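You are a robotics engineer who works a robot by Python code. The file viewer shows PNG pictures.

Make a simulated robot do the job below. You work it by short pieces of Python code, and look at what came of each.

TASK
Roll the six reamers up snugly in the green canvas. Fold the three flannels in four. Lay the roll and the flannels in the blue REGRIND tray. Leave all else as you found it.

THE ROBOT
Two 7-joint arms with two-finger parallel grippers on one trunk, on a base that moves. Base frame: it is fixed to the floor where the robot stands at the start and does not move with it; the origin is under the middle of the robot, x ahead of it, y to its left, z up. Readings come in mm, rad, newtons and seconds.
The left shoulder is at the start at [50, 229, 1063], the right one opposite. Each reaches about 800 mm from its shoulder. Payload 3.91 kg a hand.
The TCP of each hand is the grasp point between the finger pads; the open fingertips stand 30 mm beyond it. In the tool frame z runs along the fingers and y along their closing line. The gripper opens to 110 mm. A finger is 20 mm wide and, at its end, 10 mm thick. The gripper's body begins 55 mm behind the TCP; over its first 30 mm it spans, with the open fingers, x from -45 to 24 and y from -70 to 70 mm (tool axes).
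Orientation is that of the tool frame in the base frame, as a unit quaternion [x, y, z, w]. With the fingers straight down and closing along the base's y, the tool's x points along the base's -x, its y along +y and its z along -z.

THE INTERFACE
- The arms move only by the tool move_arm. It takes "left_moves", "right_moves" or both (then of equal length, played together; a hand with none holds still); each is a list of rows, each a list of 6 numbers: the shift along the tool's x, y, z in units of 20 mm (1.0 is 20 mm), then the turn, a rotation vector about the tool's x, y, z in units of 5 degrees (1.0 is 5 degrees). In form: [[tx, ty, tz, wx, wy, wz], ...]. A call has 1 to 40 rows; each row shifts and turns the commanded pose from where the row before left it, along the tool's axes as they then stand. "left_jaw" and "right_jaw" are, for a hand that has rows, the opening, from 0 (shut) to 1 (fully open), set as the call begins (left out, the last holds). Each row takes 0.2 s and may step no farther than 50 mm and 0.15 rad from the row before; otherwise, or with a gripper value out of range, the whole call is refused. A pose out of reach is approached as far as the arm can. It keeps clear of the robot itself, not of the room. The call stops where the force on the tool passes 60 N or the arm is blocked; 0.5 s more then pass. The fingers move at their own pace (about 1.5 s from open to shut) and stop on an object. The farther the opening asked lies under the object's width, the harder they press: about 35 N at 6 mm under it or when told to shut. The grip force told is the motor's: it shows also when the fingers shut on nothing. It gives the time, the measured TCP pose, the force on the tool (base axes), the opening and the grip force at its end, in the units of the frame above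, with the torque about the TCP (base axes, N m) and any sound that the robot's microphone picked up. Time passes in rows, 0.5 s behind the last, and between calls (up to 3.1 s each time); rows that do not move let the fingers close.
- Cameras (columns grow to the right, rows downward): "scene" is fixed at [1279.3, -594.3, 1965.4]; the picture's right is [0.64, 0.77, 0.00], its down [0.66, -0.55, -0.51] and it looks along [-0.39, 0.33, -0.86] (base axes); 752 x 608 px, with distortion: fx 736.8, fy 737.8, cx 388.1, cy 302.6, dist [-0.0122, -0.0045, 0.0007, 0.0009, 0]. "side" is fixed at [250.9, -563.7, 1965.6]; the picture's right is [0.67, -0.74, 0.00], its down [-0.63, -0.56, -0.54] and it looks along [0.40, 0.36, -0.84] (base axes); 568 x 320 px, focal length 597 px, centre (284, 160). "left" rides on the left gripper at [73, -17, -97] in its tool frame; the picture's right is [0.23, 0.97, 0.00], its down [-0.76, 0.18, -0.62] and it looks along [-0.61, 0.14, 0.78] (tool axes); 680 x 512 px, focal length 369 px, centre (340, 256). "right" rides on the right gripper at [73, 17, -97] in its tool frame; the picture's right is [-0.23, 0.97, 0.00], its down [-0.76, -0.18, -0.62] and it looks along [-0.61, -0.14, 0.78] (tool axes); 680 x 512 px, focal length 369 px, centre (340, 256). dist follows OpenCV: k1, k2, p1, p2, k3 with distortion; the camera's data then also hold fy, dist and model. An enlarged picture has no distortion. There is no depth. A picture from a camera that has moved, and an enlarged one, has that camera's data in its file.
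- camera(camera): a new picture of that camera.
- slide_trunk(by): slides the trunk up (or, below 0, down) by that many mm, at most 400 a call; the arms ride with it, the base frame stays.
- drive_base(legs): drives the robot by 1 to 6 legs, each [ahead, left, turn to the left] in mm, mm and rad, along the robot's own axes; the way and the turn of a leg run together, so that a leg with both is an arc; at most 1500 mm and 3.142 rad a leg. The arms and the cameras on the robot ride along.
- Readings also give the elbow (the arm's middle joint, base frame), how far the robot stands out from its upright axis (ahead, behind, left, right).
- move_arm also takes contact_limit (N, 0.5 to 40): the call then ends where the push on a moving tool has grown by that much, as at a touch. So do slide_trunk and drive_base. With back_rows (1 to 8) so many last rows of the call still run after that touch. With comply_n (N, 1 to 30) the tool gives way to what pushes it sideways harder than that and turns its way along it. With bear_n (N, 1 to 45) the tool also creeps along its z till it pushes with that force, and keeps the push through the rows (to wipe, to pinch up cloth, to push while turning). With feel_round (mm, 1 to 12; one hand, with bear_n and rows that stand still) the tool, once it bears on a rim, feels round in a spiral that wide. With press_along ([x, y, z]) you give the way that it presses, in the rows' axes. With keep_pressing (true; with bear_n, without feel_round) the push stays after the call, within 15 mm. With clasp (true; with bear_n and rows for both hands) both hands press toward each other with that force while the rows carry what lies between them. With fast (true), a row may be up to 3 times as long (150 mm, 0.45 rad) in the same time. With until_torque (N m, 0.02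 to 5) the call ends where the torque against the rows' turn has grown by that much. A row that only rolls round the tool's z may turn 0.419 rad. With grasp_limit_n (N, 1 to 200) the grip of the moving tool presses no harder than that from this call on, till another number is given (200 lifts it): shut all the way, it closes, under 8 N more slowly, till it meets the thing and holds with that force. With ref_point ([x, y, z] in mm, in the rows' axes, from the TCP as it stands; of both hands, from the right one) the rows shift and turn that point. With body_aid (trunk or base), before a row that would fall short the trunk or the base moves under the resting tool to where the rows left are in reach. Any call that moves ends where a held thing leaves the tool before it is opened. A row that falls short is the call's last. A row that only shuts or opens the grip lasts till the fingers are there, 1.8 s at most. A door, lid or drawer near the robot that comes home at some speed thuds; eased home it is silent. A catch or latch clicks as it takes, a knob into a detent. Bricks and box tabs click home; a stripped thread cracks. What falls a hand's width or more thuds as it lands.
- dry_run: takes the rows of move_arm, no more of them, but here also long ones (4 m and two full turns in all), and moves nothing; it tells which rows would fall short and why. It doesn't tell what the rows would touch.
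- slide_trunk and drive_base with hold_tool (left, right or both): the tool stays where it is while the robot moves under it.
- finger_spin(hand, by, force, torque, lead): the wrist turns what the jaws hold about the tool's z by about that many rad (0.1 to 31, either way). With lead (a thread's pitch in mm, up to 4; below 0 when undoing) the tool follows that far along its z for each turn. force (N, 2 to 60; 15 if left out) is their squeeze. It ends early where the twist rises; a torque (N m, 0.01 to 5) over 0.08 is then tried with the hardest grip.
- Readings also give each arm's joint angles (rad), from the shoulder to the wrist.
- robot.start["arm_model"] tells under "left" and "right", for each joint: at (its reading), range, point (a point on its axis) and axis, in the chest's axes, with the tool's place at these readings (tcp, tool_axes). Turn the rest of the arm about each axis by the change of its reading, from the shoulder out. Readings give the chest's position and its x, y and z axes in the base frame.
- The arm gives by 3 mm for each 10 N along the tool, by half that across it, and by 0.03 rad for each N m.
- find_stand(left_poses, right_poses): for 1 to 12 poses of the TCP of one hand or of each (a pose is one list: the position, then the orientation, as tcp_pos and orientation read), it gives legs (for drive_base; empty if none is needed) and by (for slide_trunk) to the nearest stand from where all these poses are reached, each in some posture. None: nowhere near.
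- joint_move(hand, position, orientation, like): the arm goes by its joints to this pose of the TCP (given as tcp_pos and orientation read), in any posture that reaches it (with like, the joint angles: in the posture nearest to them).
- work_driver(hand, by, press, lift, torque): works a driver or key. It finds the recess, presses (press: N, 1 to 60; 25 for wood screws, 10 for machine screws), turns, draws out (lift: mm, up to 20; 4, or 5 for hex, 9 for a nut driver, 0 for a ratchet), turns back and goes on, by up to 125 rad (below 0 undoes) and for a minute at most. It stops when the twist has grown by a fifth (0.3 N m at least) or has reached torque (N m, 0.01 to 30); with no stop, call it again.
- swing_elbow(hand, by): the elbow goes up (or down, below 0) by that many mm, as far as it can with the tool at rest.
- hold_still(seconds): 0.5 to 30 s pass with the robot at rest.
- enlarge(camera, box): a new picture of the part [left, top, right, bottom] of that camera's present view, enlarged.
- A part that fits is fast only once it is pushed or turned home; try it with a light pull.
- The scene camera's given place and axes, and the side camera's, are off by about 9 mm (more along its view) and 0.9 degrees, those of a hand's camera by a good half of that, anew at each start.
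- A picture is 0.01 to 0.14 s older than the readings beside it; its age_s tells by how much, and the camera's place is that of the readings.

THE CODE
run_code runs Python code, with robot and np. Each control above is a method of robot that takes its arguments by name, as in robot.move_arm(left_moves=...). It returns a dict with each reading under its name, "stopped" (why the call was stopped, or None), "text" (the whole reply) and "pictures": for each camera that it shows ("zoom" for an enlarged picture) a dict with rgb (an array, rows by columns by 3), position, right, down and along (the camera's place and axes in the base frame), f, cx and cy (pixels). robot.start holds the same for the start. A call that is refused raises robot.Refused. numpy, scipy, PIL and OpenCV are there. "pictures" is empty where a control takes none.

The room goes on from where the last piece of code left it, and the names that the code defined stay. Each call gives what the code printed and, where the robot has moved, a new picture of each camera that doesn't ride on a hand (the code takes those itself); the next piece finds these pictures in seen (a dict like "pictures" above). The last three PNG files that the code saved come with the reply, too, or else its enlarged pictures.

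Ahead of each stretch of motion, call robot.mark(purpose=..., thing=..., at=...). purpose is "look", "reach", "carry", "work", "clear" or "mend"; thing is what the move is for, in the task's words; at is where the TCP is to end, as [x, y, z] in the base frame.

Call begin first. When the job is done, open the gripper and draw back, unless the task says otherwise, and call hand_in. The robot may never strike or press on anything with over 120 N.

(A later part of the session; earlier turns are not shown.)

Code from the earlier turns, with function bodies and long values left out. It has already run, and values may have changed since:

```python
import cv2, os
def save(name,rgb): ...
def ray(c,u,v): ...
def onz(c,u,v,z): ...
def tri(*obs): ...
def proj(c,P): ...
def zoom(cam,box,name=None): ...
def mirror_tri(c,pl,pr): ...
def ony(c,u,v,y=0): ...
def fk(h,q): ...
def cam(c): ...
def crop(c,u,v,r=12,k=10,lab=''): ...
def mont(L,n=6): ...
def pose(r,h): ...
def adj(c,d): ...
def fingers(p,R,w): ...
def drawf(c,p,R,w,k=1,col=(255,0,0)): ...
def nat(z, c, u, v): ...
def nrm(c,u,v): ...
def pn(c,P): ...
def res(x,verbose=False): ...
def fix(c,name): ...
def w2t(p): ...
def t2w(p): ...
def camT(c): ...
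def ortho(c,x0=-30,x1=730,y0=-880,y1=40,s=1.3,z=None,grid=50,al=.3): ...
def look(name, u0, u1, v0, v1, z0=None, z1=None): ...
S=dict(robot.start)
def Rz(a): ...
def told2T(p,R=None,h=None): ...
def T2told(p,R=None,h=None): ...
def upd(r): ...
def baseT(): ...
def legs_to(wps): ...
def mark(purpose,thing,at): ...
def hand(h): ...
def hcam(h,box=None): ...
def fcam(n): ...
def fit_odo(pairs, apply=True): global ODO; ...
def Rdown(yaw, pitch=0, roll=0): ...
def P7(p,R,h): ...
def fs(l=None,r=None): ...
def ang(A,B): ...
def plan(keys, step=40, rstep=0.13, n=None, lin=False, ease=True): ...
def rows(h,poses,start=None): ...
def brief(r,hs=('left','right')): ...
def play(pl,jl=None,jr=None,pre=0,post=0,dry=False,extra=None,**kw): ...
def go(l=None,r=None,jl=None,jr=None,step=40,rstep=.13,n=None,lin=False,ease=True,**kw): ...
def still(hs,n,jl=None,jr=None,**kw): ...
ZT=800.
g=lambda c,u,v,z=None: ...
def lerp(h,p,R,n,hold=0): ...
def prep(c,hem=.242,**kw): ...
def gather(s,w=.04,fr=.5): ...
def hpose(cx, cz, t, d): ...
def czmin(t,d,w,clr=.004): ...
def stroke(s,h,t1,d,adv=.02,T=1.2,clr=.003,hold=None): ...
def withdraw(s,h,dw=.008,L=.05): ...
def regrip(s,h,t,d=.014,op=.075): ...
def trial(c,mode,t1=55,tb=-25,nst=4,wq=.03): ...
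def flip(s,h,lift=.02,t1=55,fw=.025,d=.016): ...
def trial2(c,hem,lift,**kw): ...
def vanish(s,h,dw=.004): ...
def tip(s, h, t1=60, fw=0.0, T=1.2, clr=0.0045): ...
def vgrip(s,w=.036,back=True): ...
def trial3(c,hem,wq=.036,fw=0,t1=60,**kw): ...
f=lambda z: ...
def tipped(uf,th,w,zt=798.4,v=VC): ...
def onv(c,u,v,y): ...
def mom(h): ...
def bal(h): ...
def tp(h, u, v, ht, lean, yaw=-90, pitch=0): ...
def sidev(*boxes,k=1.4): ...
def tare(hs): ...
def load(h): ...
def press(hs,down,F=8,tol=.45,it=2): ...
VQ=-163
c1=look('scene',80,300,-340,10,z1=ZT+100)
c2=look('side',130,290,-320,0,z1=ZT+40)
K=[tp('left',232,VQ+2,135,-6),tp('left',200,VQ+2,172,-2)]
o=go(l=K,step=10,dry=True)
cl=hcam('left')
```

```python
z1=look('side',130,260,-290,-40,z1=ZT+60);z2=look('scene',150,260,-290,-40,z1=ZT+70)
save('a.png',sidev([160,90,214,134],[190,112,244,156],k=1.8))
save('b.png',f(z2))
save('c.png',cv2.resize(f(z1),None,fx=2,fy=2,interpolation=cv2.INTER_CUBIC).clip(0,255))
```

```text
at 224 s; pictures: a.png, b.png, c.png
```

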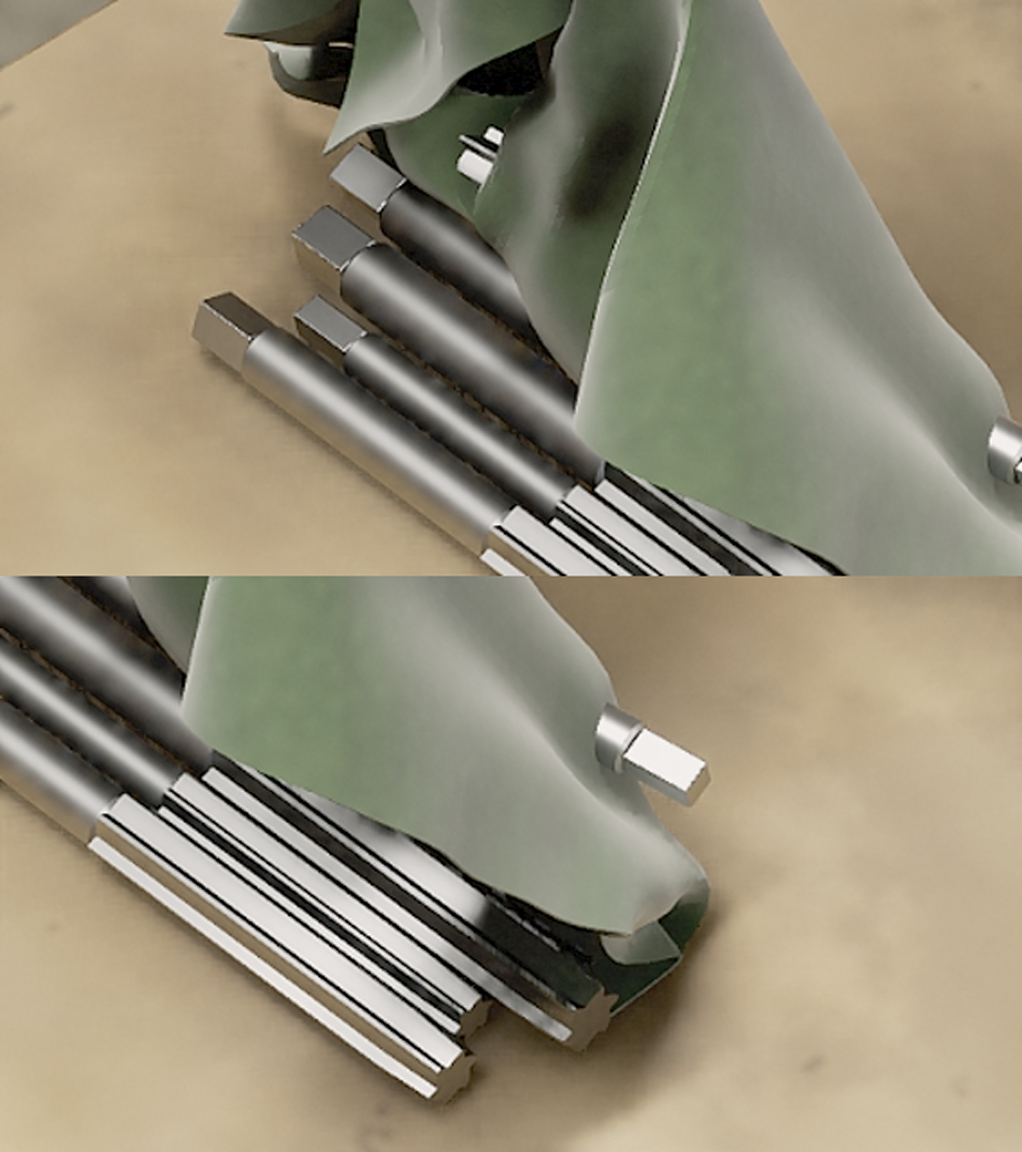

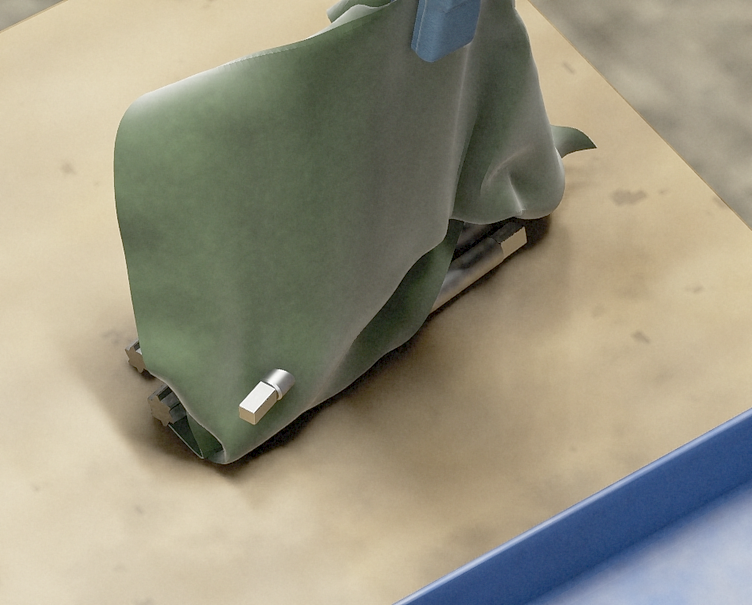

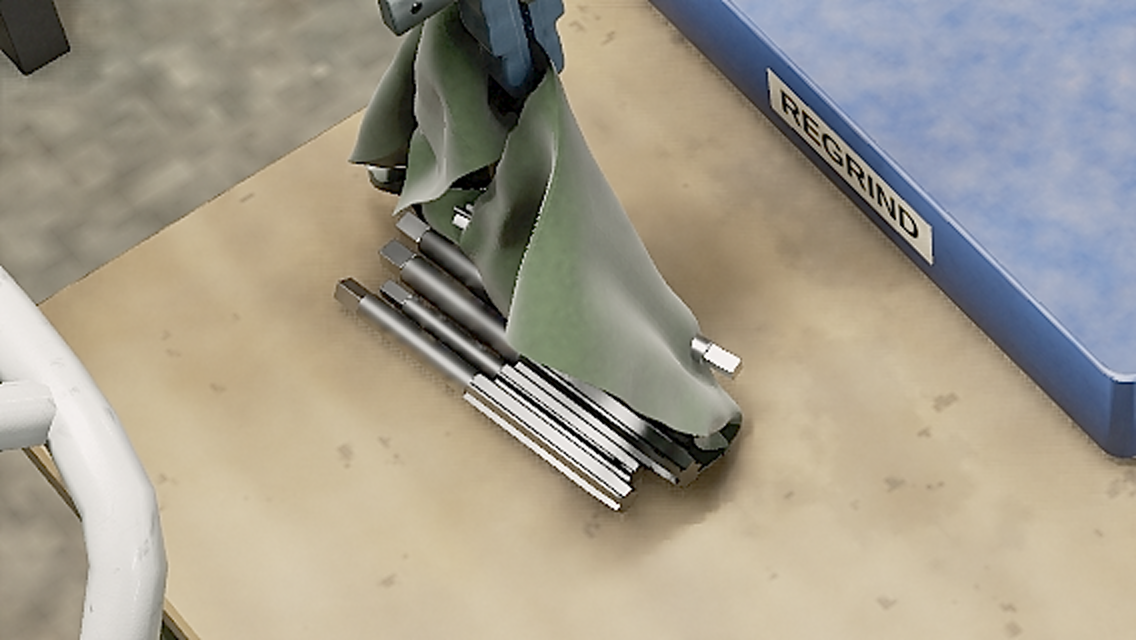

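```python
K=[tp('left',205,VQ-6,215,0)]
o=go(l=K,step=8,dry=True)
if 'every row' in o['text']:
    mark('mend','green canvas',K[-1][0])
    go(l=K,step=8)
z1=look('side',130,260,-290,-40,z1=ZT+120);z2=look('scene',150,260,-290,-40,z1=ZT+130)
save('b.png',f(z2))
save('c.png',cv2.resize(f(z1),None,fx=2,fy=2,interpolation=cv2.INTER_CUBIC).clip(0,255))
```

```text
7 rows: every row is in reach
left [ 204.5 -169.8 1043.8] z [0.0, -0.0, -1.0] F [ 0.6  0.5 -1. ] w 2.1 g 35.2
t 226.1 ["left joints allow a turn about the tool's z of: [2.269, -4.014]", 'stops so far: 1']
at 227 s; pictures: scene, side, b.png, c.png
```

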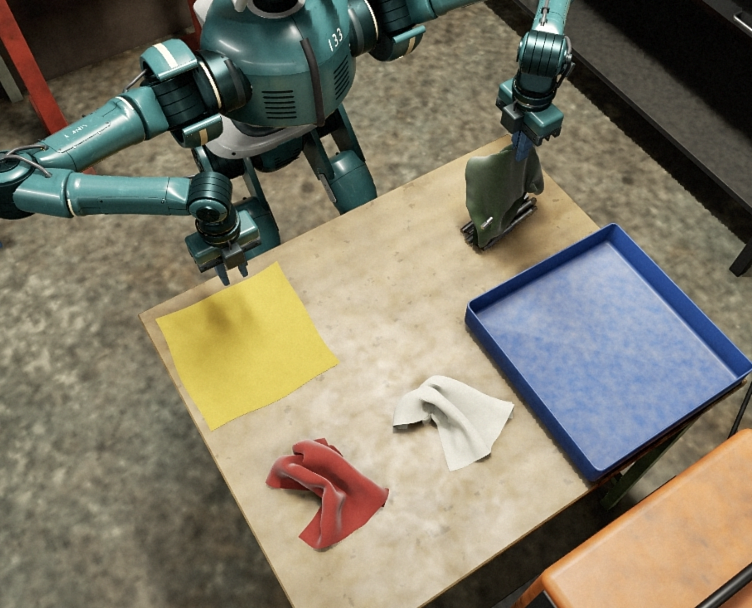

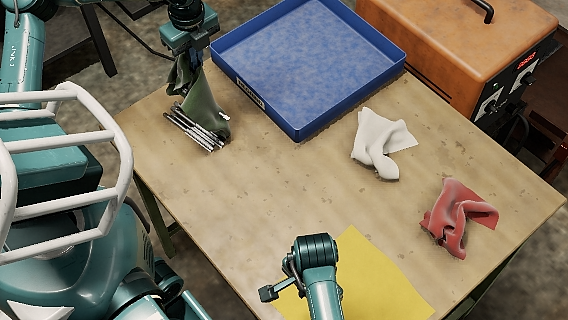

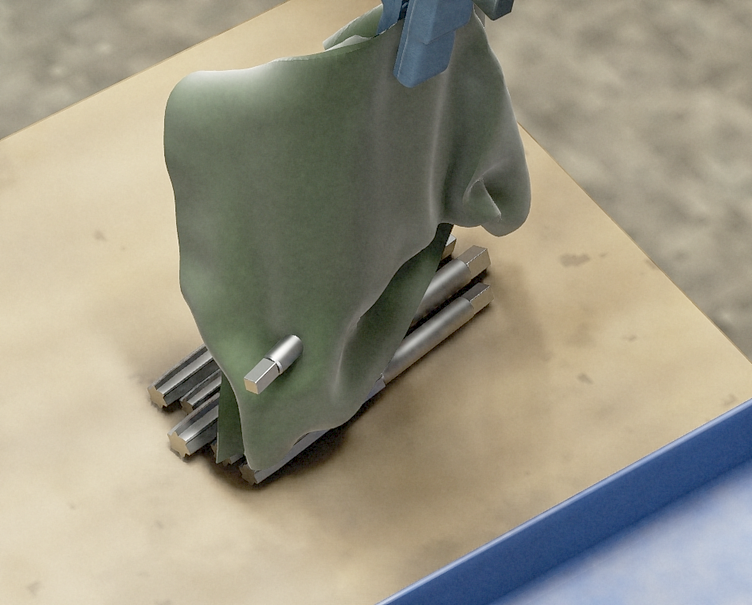

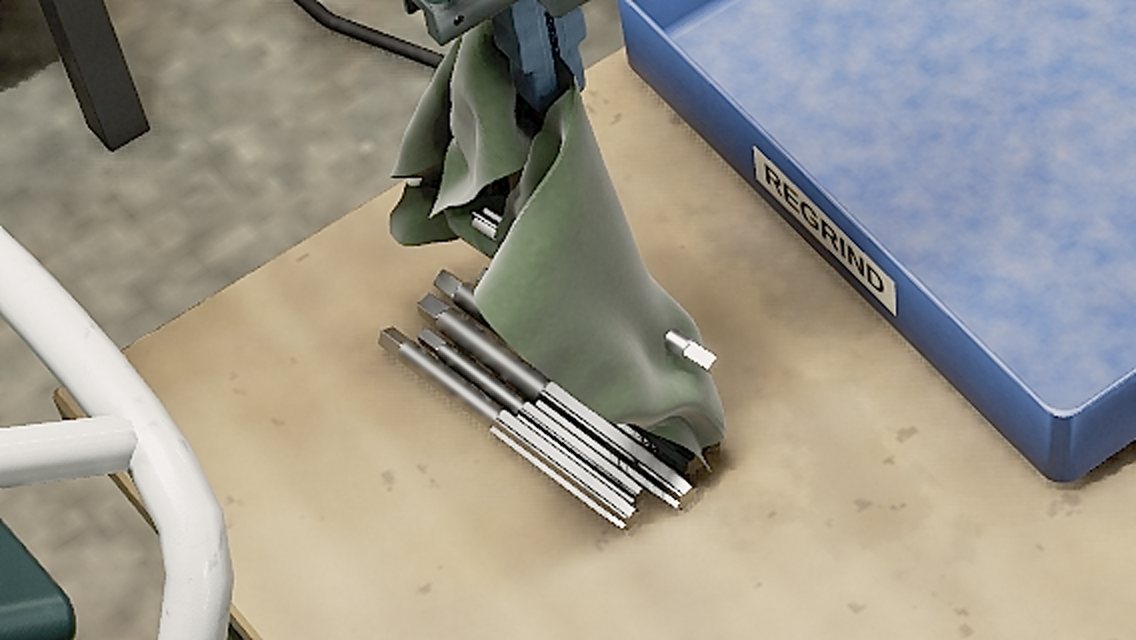

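```python
print(tri((z2,252,385),(z1,356,180)))
K=[tp('left',208,-215,232,0),tp('left',215,-330,236,0),tp('left',220,-420,232,0)]
o=go(l=K,step=22,dry=True)
if 'every row' in o['text']:
    mark('mend','green canvas',K[-1][0])
    go(l=K,step=22)
z1=look('side',150,290,-530,-320,z1=ZT+230);z2=look('scene',160,280,-530,-320,z1=ZT+230)
save('b.png',f(z2))
save('c.png',cv2.resize(f(z1),None,fx=2,fy=2,interpolation=cv2.INTER_CUBIC).clip(0,255))
```

```text
(array([ 220.6, -239.3,  879.2]), [1.5, 1.5])
14 rows: every row is in reach
left [ 220.  -419.6 1060.4] z [0.0, -0.0, -1.0] F [ 0.6  0.2 -1. ] w 2.1 g 34.3
t 230.8 ["left joints allow a turn about the tool's z of: [2.618, -3.84]", 'stops so far: 1']
at 231 s; pictures: scene, side, b.png, c.png
```

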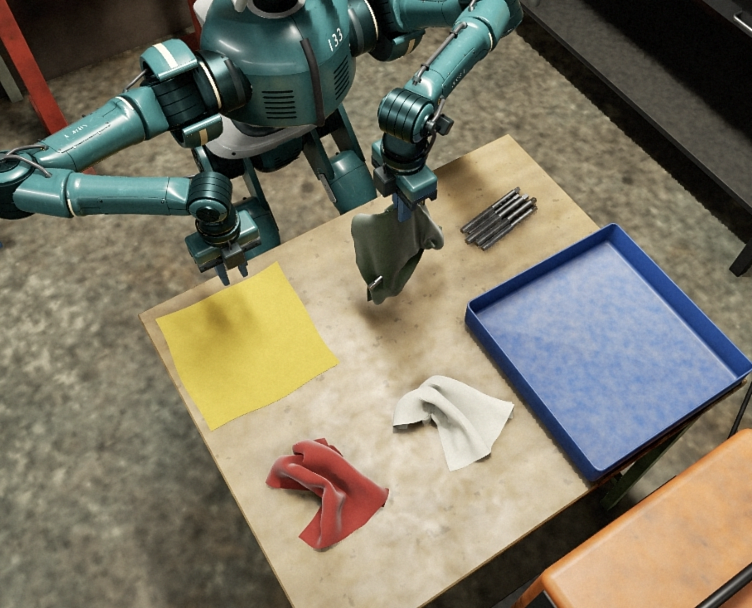

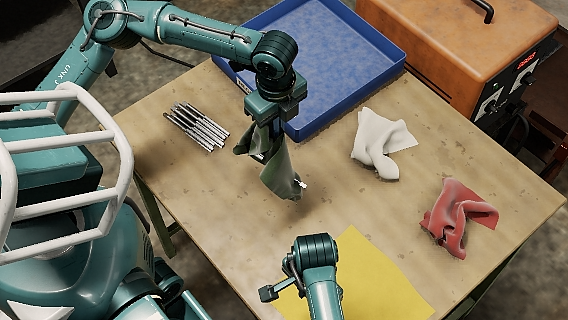

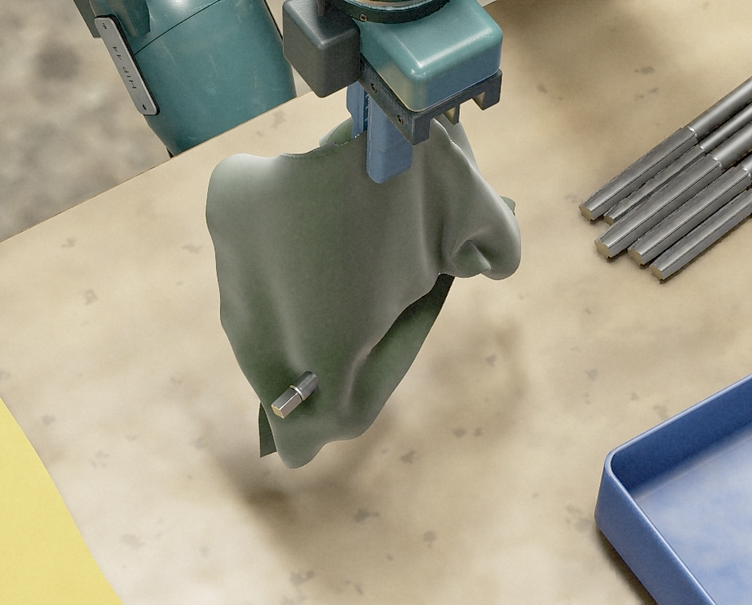

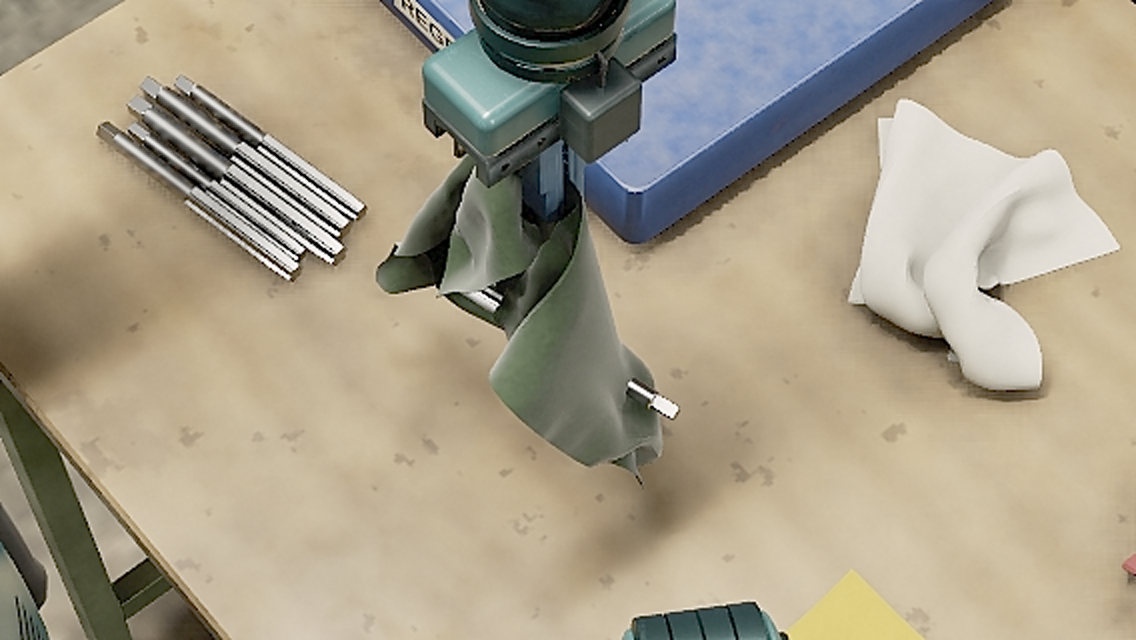

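```python
save('a.png',sidev([222,122,286,166],[250,160,320,206],k=1.9))
save('b.png',np.vstack([f(zoom('scene',[395,200,460,262])),f(zoom('scene',[345,250,420,312]))]))
save('c.png',f(hcam('left')))
```

```text
at 233 s; pictures: a.png, b.png, c.png
```

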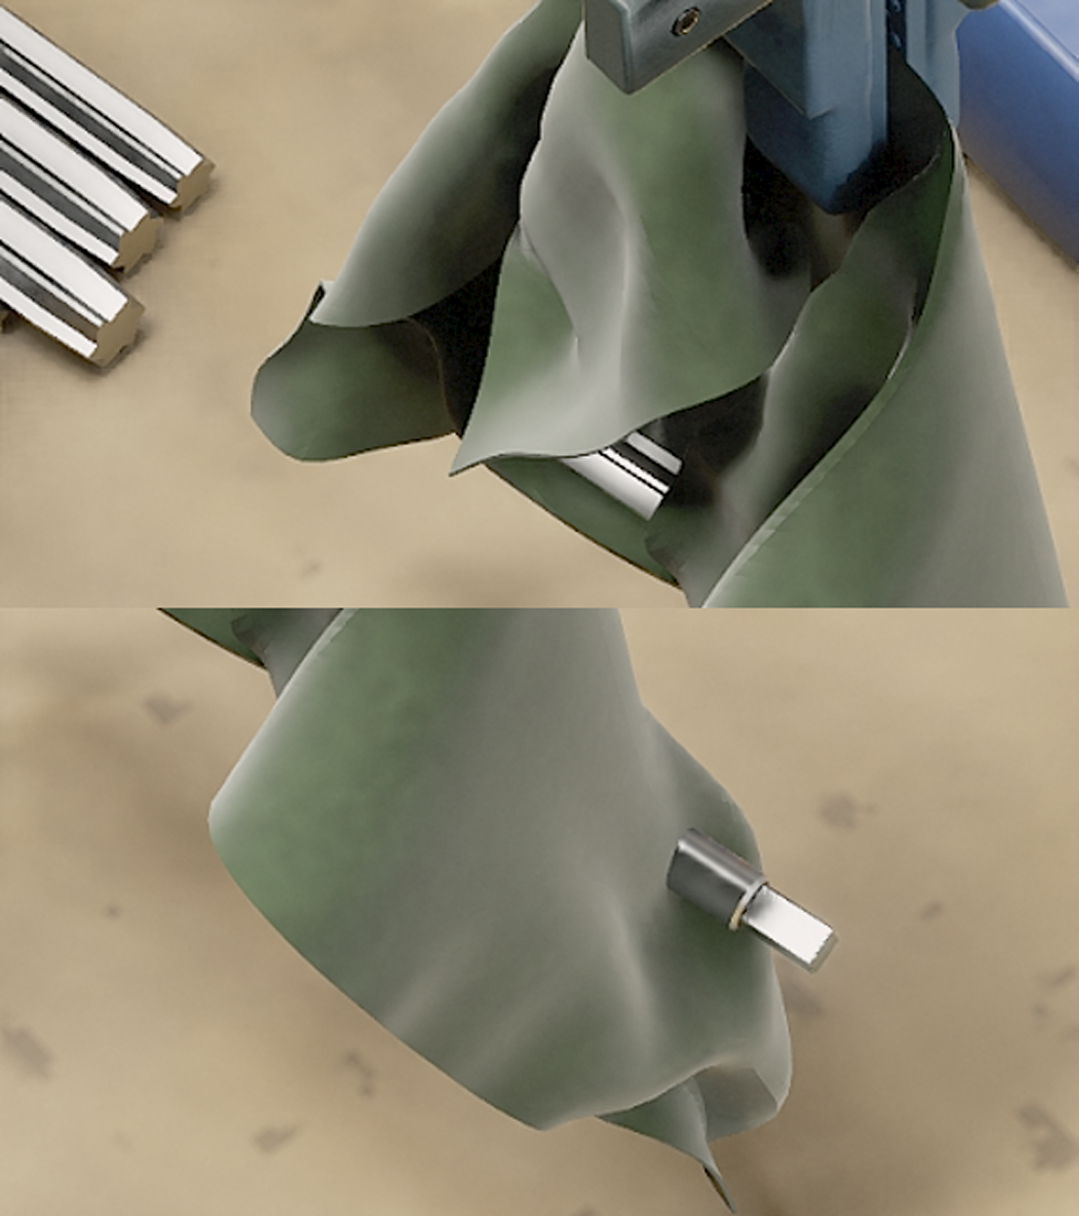

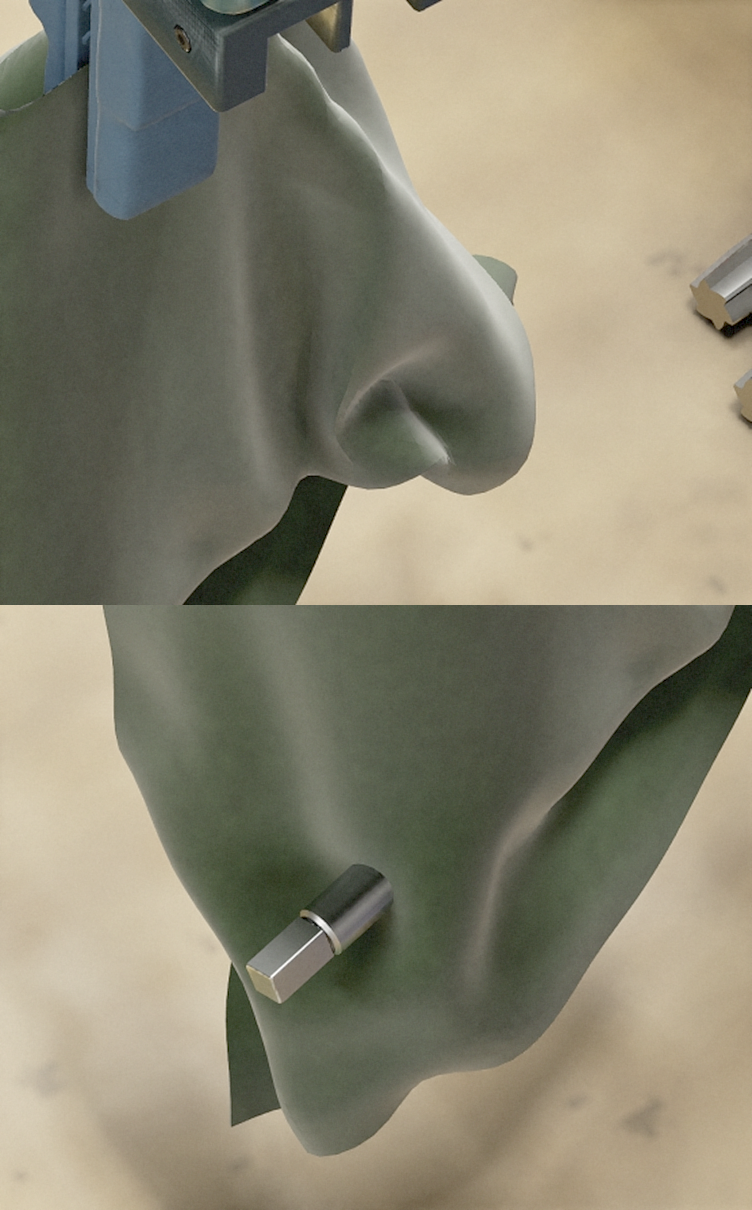

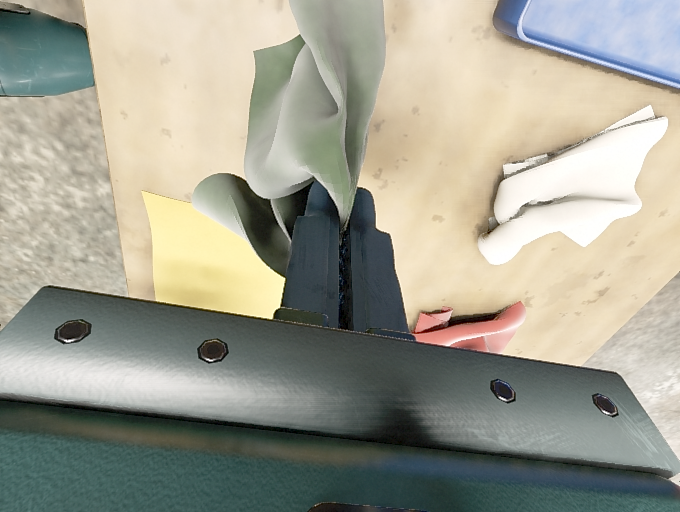

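```python
zA=camT(fix(zoom('scene',[345,250,420,312]),'scene'));zB=camT(fix(zoom('side',[250,160,320,206]),'side'))
e,r1=tri((zA,262,378),(zB,823/1.9,344/1.9));hh,r2=tri((zA,372,280),(zB,682/1.9,250/1.9))
print(e,r1,hh,r2,(hh-e)/np.linalg.norm(hh-e),np.linalg.norm(hh-e))
zC=camT(fix(zoom('side',[222,122,286,166]),'side'))
o_,d_=ray(zC,630/1.9,470/1.9)
# where the head is seen: nearest point on that ray to the line of the shank
a_=(hh-e)/np.linalg.norm(hh-e)
for L_ in(110,130,150):
    q=e+a_*L_;print(L_,q,proj(zC,q[None])*1.9)
# check of the stereo against the left fingertip
save('a.png',np.vstack([f(zA),cv2.resize(f(zB),(752,424))]))
print(S['right_joint angles'],[ (j['range']) for j in robot.start['arm_model']['right']['joints']] if 'joints' in robot.start['arm_model']['right'] else robot.start['arm_model']['right'])
```

```text
[ 233.1 -492.4  897.7] [0.2, 0.2] [ 226.8 -465.6  899.2] [0.1, 0.1] [-0.2  1.   0.1] 27.58024913137324
110 [ 207.8 -385.5  903.6] [[685.6 499.4]]
130 [ 203.2 -366.1  904.6] [[583.3 431. ]]
150 [ 198.6 -346.6  905.7] [[481.8 363.3]]
[2.178, 1.278, -2.054, 2.334, -1.381, 1.527, -2.119] {'at': [1.91585, 0.90635, -1.57184, 2.0916, -1.25384, 1.69314, -1.94377], 'range': [[-1.15192, 2.96706], [-0.40143, 2.56563], [-2.56563, 2.56563], [0.03491, 2.51327], [-2.86234, 2.86234], [-2.00713, 2.00713], [-3.00197, 3.00197]], 'point': [[50.0, -164.6, 0.0], [50.0, -229.0, 0.0], [104.0, -302.2, 19.4], [244.7, -460.7, 70.0], [296.2, -379.3, 88.4], [368.4, -190.3, 114.1], [368.7, -190.1, 59.1]], 'axis': [[0.0, -1.0, 0.0], [0.3383, 0.0, -0.9411], [0.5803, -0.7873, 0.2086], [-0.3375, 0.0006, 0.9413], [0.3542, 0.9266, 0.1264], [-0.9339, 0.3576, -0.004], [0.0053, 0.0026, -1.0]], 'slides': [False, False, False, False, False, False, False], 'tcp': [369.4, -189.8, -75.9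], 'tool_axes': [[-1.0, -0.0072, -0.0053], [-0.0073, 1.0, 0.0026], [0.0053, 0.0026, -1.0]]}
at 233 s; pictures: a.png
```

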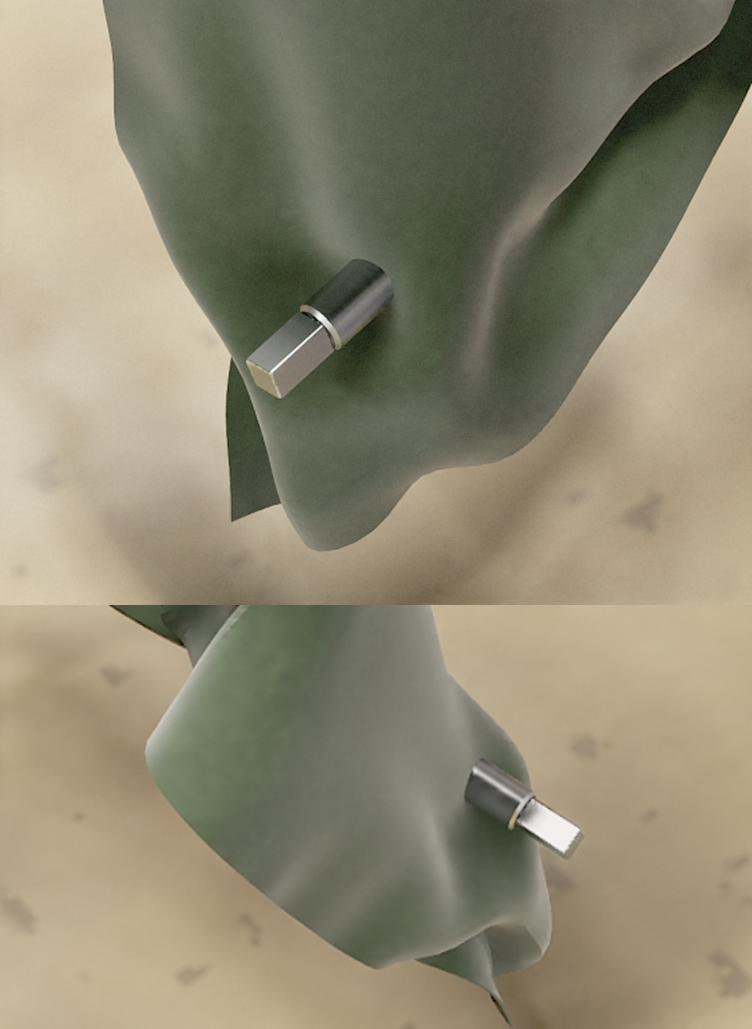

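```python
ax=np.array([-0.225,0.972,0.055]);RX=Rdown(-77,-50)
print(RX.round(2))
tipc=e+14*ax+np.array([0,0,-4.])
pg=tipc-RX@[0,0,30]
K=[(np.array([190,-650,945.]),Rdown(-45,-28)),(pg-45*ax+[0,0,6],RX)]
o=go(r=K,dry=True)
if 'every row' in o['text']:
    mark('mend','reamer',K[-1][0])
    go(r=K,jr=30)
cr=hcam('right');im=f(cr).astype(np.uint8).copy()
for q in (e,hh): cv2.circle(im,tuple(int(a) for a in proj(cr,q[None])[0]),3,(255,0,0),1)
save('a.png',im)
zA=look('scene',190,270,-560,-440,ZT+70,ZT+140);zB=look('side',190,270,-560,-440,ZT+70,ZT+140)
save('b.png',np.vstack([f(zA),cv2.resize(f(zB),(752,424))]))
```

```text
[[-0.1  1.  -0.2]
 [ 0.6  0.2  0.8]
 [ 0.8  0.  -0.6]]
15 rows: every row is in reach
right [ 244.9 -544.6  917.1] z [-0.18, 0.74, -0.64] F [0.2 0.  0.3] w 30.3 g 0.1
t 236.1 ["right joints allow a turn about the tool's z of: [4.712, -1.745]", 'stops so far: 1']
at 236 s; pictures: scene, side, a.png, b.png
```

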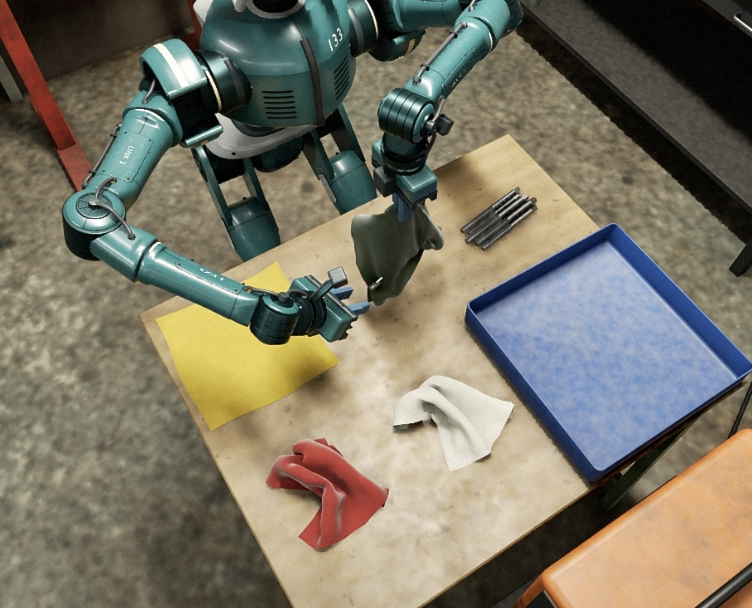

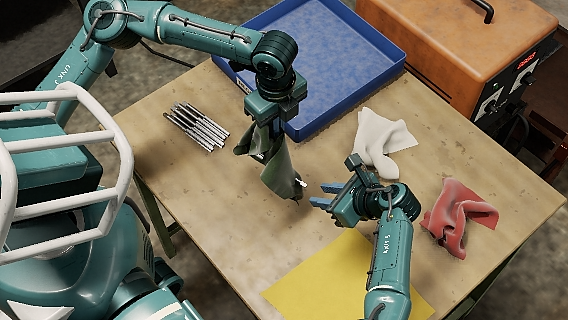

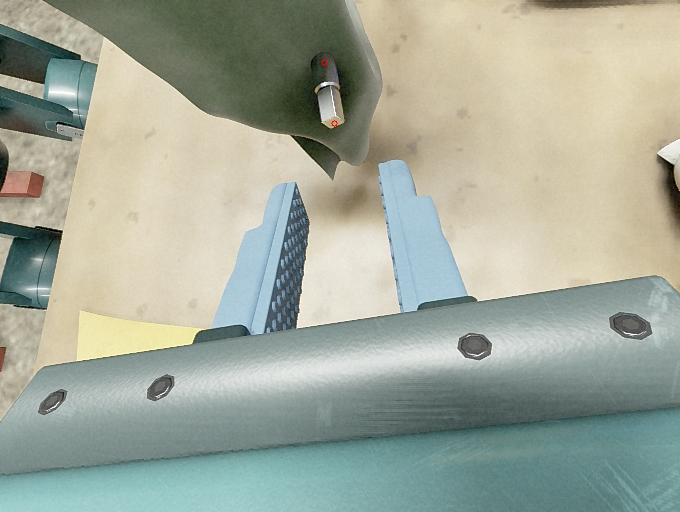

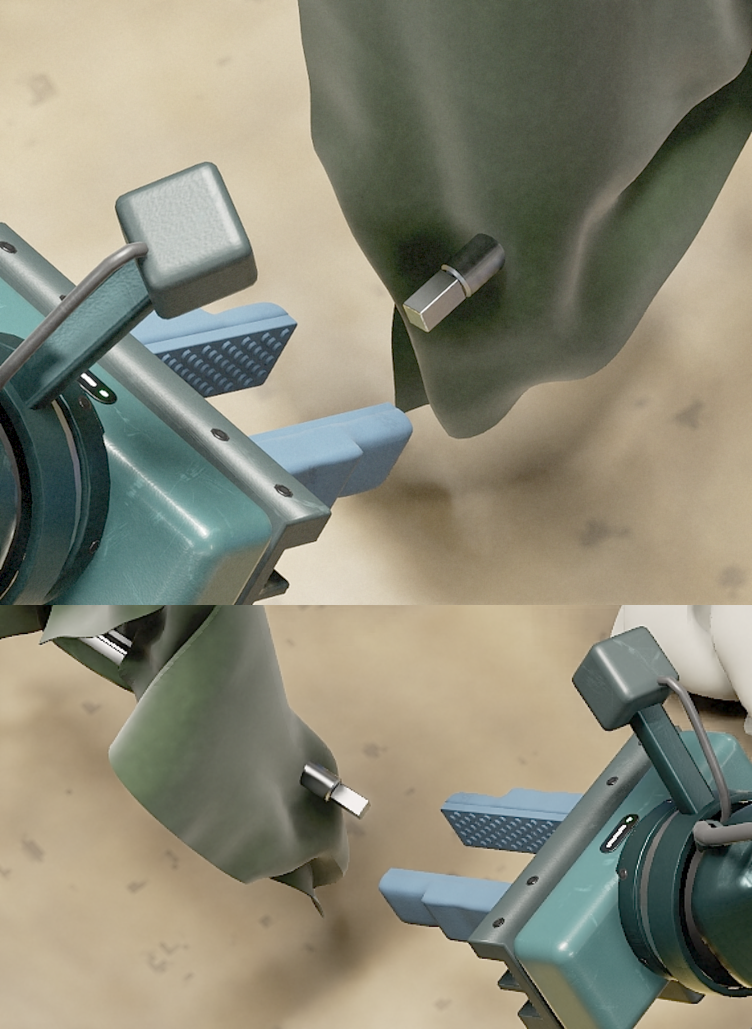

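```python
mark('mend','reamer',pg)
go(r=[(pg+[0,0,1.5],RX)],step=11,jr=24)
still(['right'],2,jr=0)
cr=hcam('right');save('a.png',f(cr))
zA=look('scene',190,270,-560,-440,ZT+70,ZT+140);zB=look('side',190,270,-560,-440,ZT+70,ZT+140)
save('b.png',np.vstack([f(zA),cv2.resize(f(zB),(752,424))]))
```

```text
right [ 234.9 -501.7  915.4] z [-0.17, 0.75, -0.64] F [0.2 0.1 0.2] w 24.3 g 0.1
t 237.6 ["right joints allow a turn about the tool's z of: [4.712, -1.745]", 'stops so far: 1']
right [ 235.2 -501.4  915.7] z [-0.17, 0.75, -0.64] F [ 0.1 -0.1  0.1] w 11.1 g 35.7
t 238.3 ["right joints allow a turn about the tool's z of: [4.712, -1.745]", 'stops so far: 1']
at 239 s; pictures: scene, side, a.png, b.png
```

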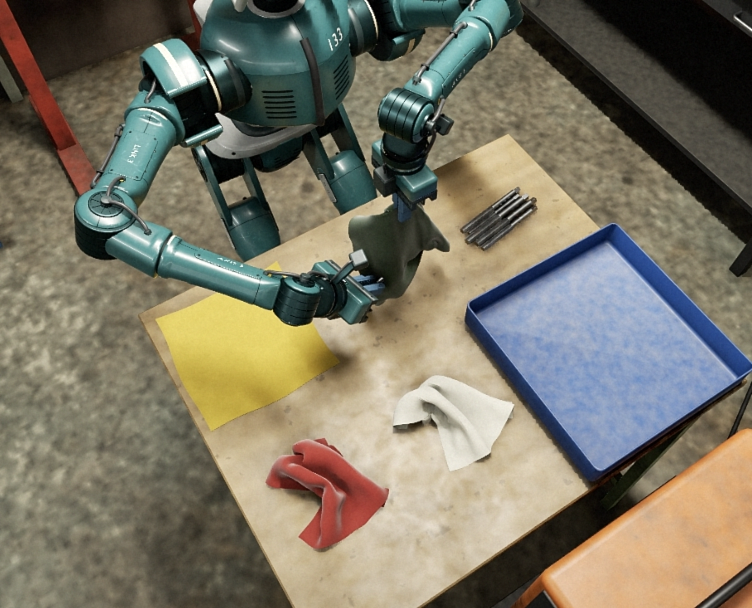

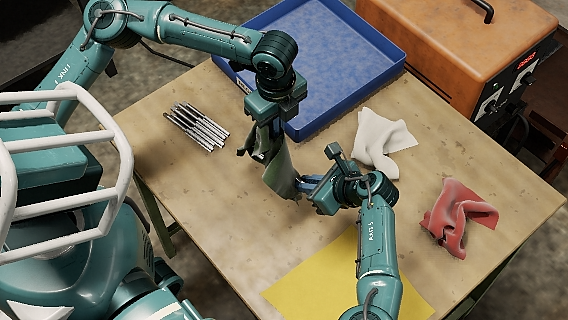

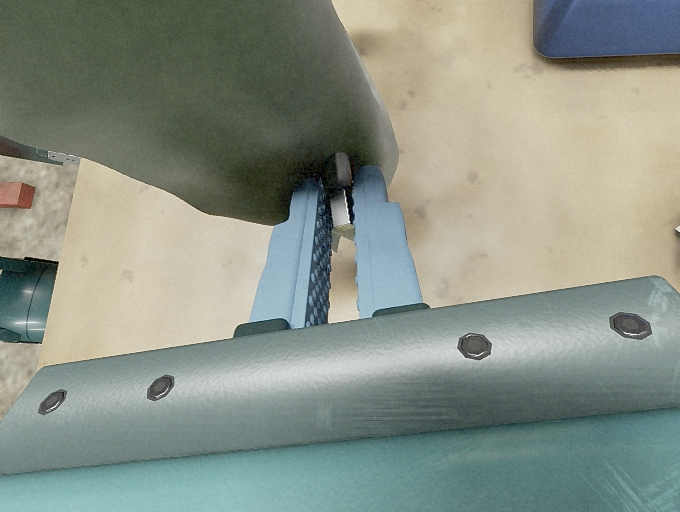

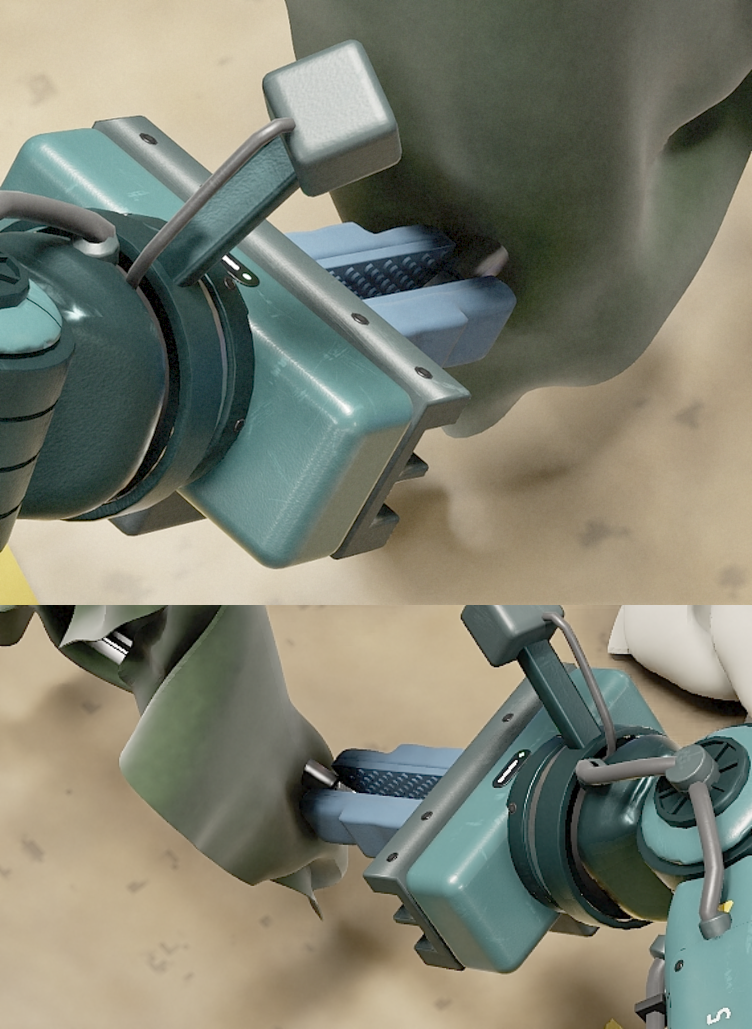

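```python
p,R=hand('right')
K=[(p-110*ax+[0,0,8],R)]
mark('mend','reamer',K[-1][0])
go(r=K,step=13)
brief(S,['left'])
zA=look('scene',170,290,-640,-340,ZT+20,ZT+220);zB=look('side',170,290,-640,-340,ZT+20,ZT+220)
save('b.png',np.vstack([f(zA),cv2.resize(f(zB),(752,424))]))
save('a.png',f(hcam('right')))
```

```text
right [ 259.3 -608.8  917.7] z [-0.17, 0.75, -0.64] F [0.  0.6 0.1] w 11.1 g 34.6
t 241.2 ["right joints allow a turn about the tool's z of: [4.887, -1.571]", 'stops so far: 1']
left [ 220.  -419.2 1060.9] z [0.0, -0.0, -1.0] F [ 0.5 -0.6 -1. ] w 2.1 g 34.3
t 241.2 ["right joints allow a turn about the tool's z of: [4.887, -1.571]", 'stops so far: 1']
at 243 s; pictures: scene, side, b.png, a.png
```

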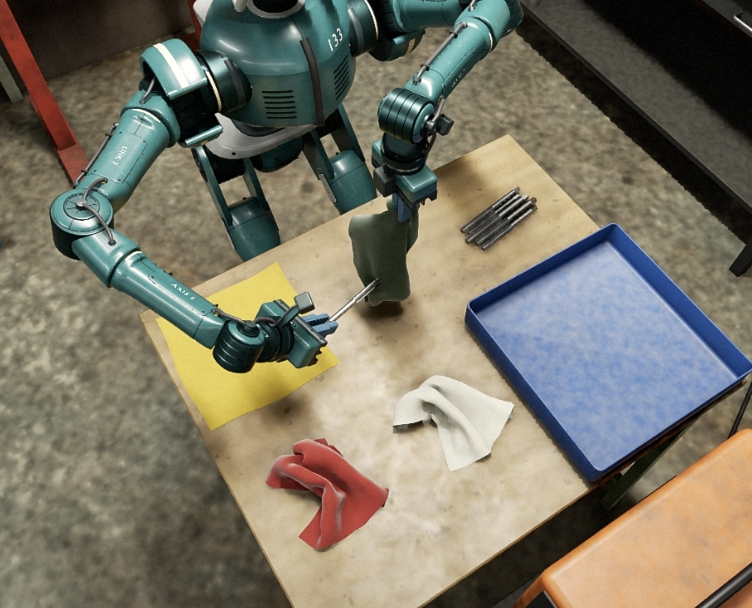

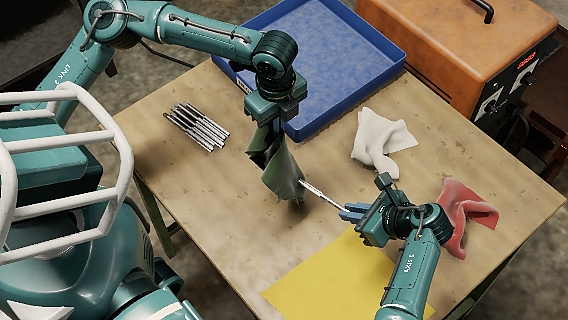

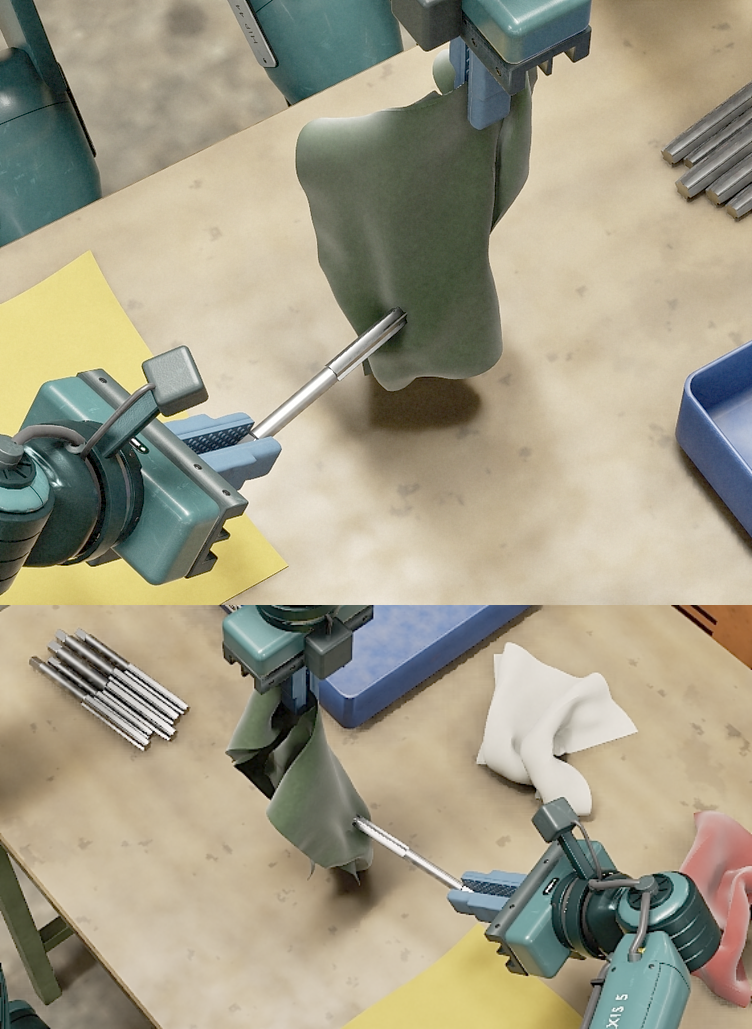

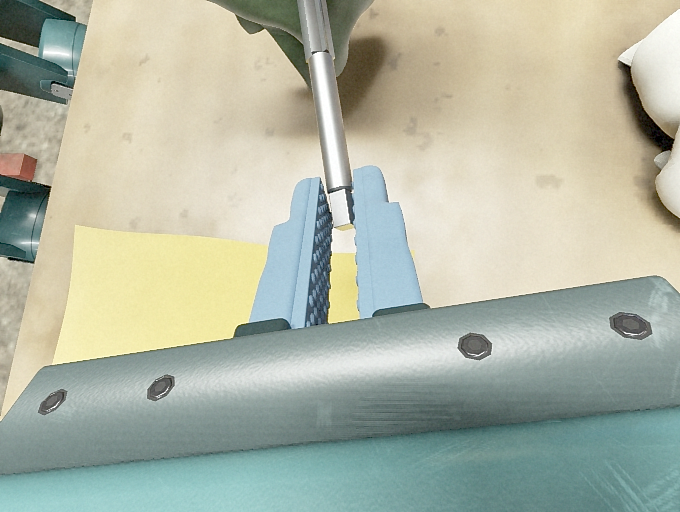

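```python
p,R=hand('right');RY=Rdown(-88,-50)
K=[(p-55*ax+[0,0,3],R),(np.array([305,-700,890.]),Rdown(-83,-50)),(np.array([316,-705,848.]),RY),(np.array([316,-705,832.5]),RY)]
o=go(r=K,step=[18,22,18,8],dry=True)
if 'every row' in o['text']:
    mark('mend','reamer',K[-1][0])
    go(r=K,step=[18,22,18,8])
zA=look('scene',170,400,-760,-340,ZT,ZT+220);zB=look('side',170,400,-760,-340,ZT,ZT+220)
save('b.png',np.vstack([f(zA),cv2.resize(f(zB),(752,424))]))
save('a.png',f(hcam('right')))
```

```text
12 rows: every row is in reach
right [ 316.3 -704.9  832. ] z [-0.03, 0.76, -0.64] F [ 0.1  0.3 -0.8] w 9.9 g 34.6
t 246.4 ["right joints allow a turn about the tool's z of: [4.887, -1.222]", 'stops so far: 1']
at 248 s; pictures: scene, side, b.png, a.png
```

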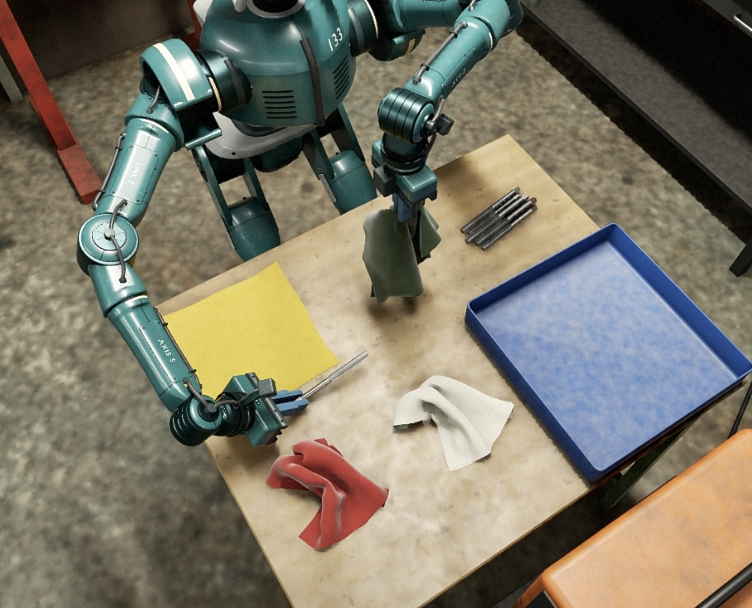

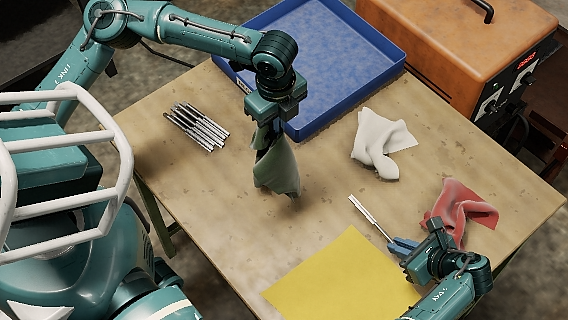

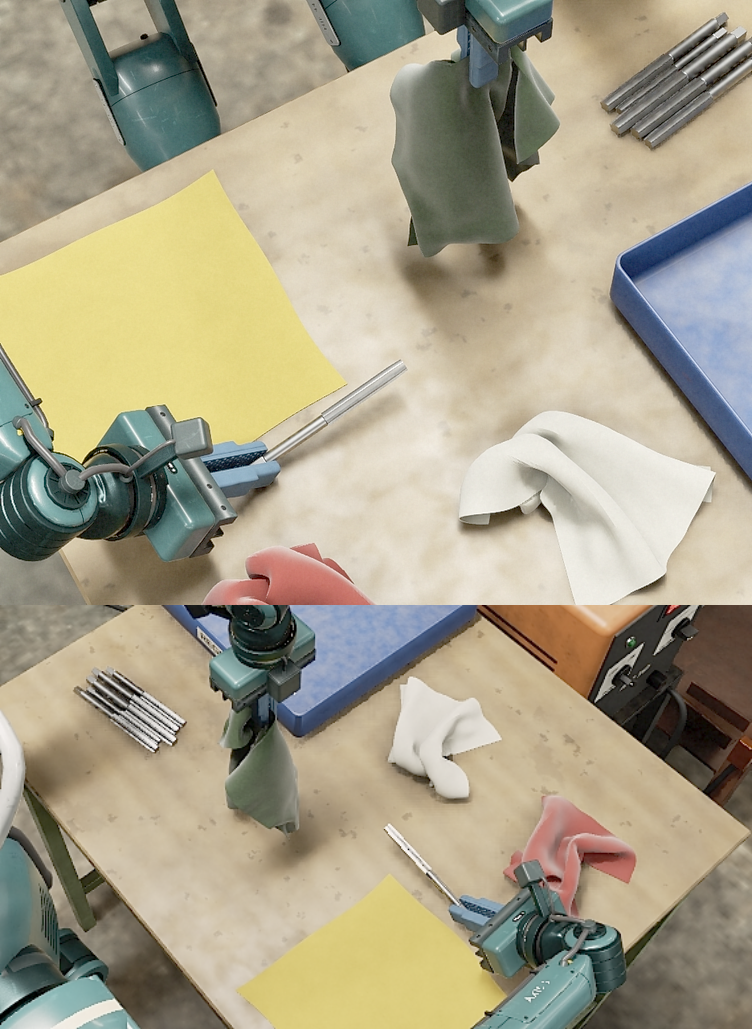

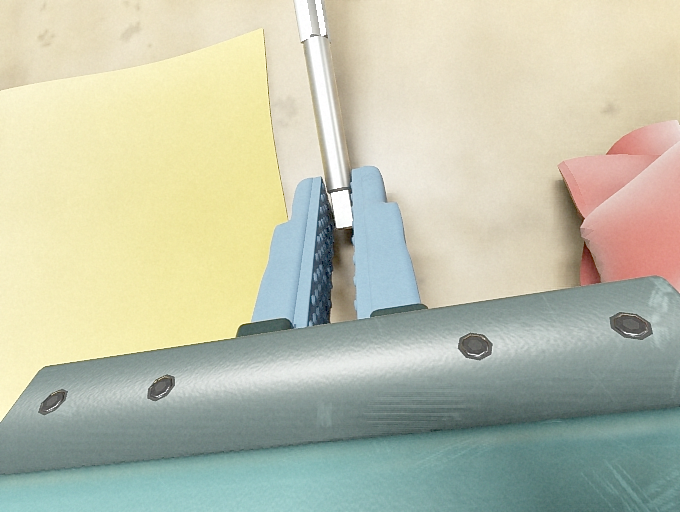

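```python
p,R=hand('right');tipc=p+R@[0,0,30];R2=Rdown(-88,-43);p2=tipc-R2@[0,0,30]+[0,0,-1.5]
mark('mend','reamer',p2)
play({'right':lerp('right',p2,R2,2)})
K=[(p2+[0,-6,14],R2),(p2+[-30,10,60],Rdown(-88,-48)),(np.array([250,-640,915.]),Rdown(-90,-55))]
pl={'right':[(p2,R2)]+plan({'right':K},step=[10,28,30])['right']}
mark('clear','reamer',K[-1][0])
play(pl,jr=34)
zA=look('scene',150,280,-520,-330,ZT,ZT+220);zB=look('side',150,280,-520,-330,ZT,ZT+220)
save('b.png',np.vstack([f(zA),cv2.resize(f(zB),(752,424))]))
cr=hcam('right');save('a.png',f(cr))
save('c.png',sidev([250,160,320,206],[236,120,306,166],k=1.7))
```

```text
right [ 315.4 -703.2  833. ] z [-0.02, 0.68, -0.73] F [ 0.2  0.1 -0.8] w 9.9 g 34.7
t 249.2 ["right joints allow a turn about the tool's z of: [4.887, -1.396]", 'stops so far: 1']
right [ 251.1 -638.5  915.4] z [-0.0, 0.82, -0.57] F [0.2 0.  0.1] w 33.9 g 0.1
t 251.5 ["right joints allow a turn about the tool's z of: [4.712, -1.571]", 'stops so far: 1']
at 251 s; pictures: scene, side, b.png, a.png, c.png
```

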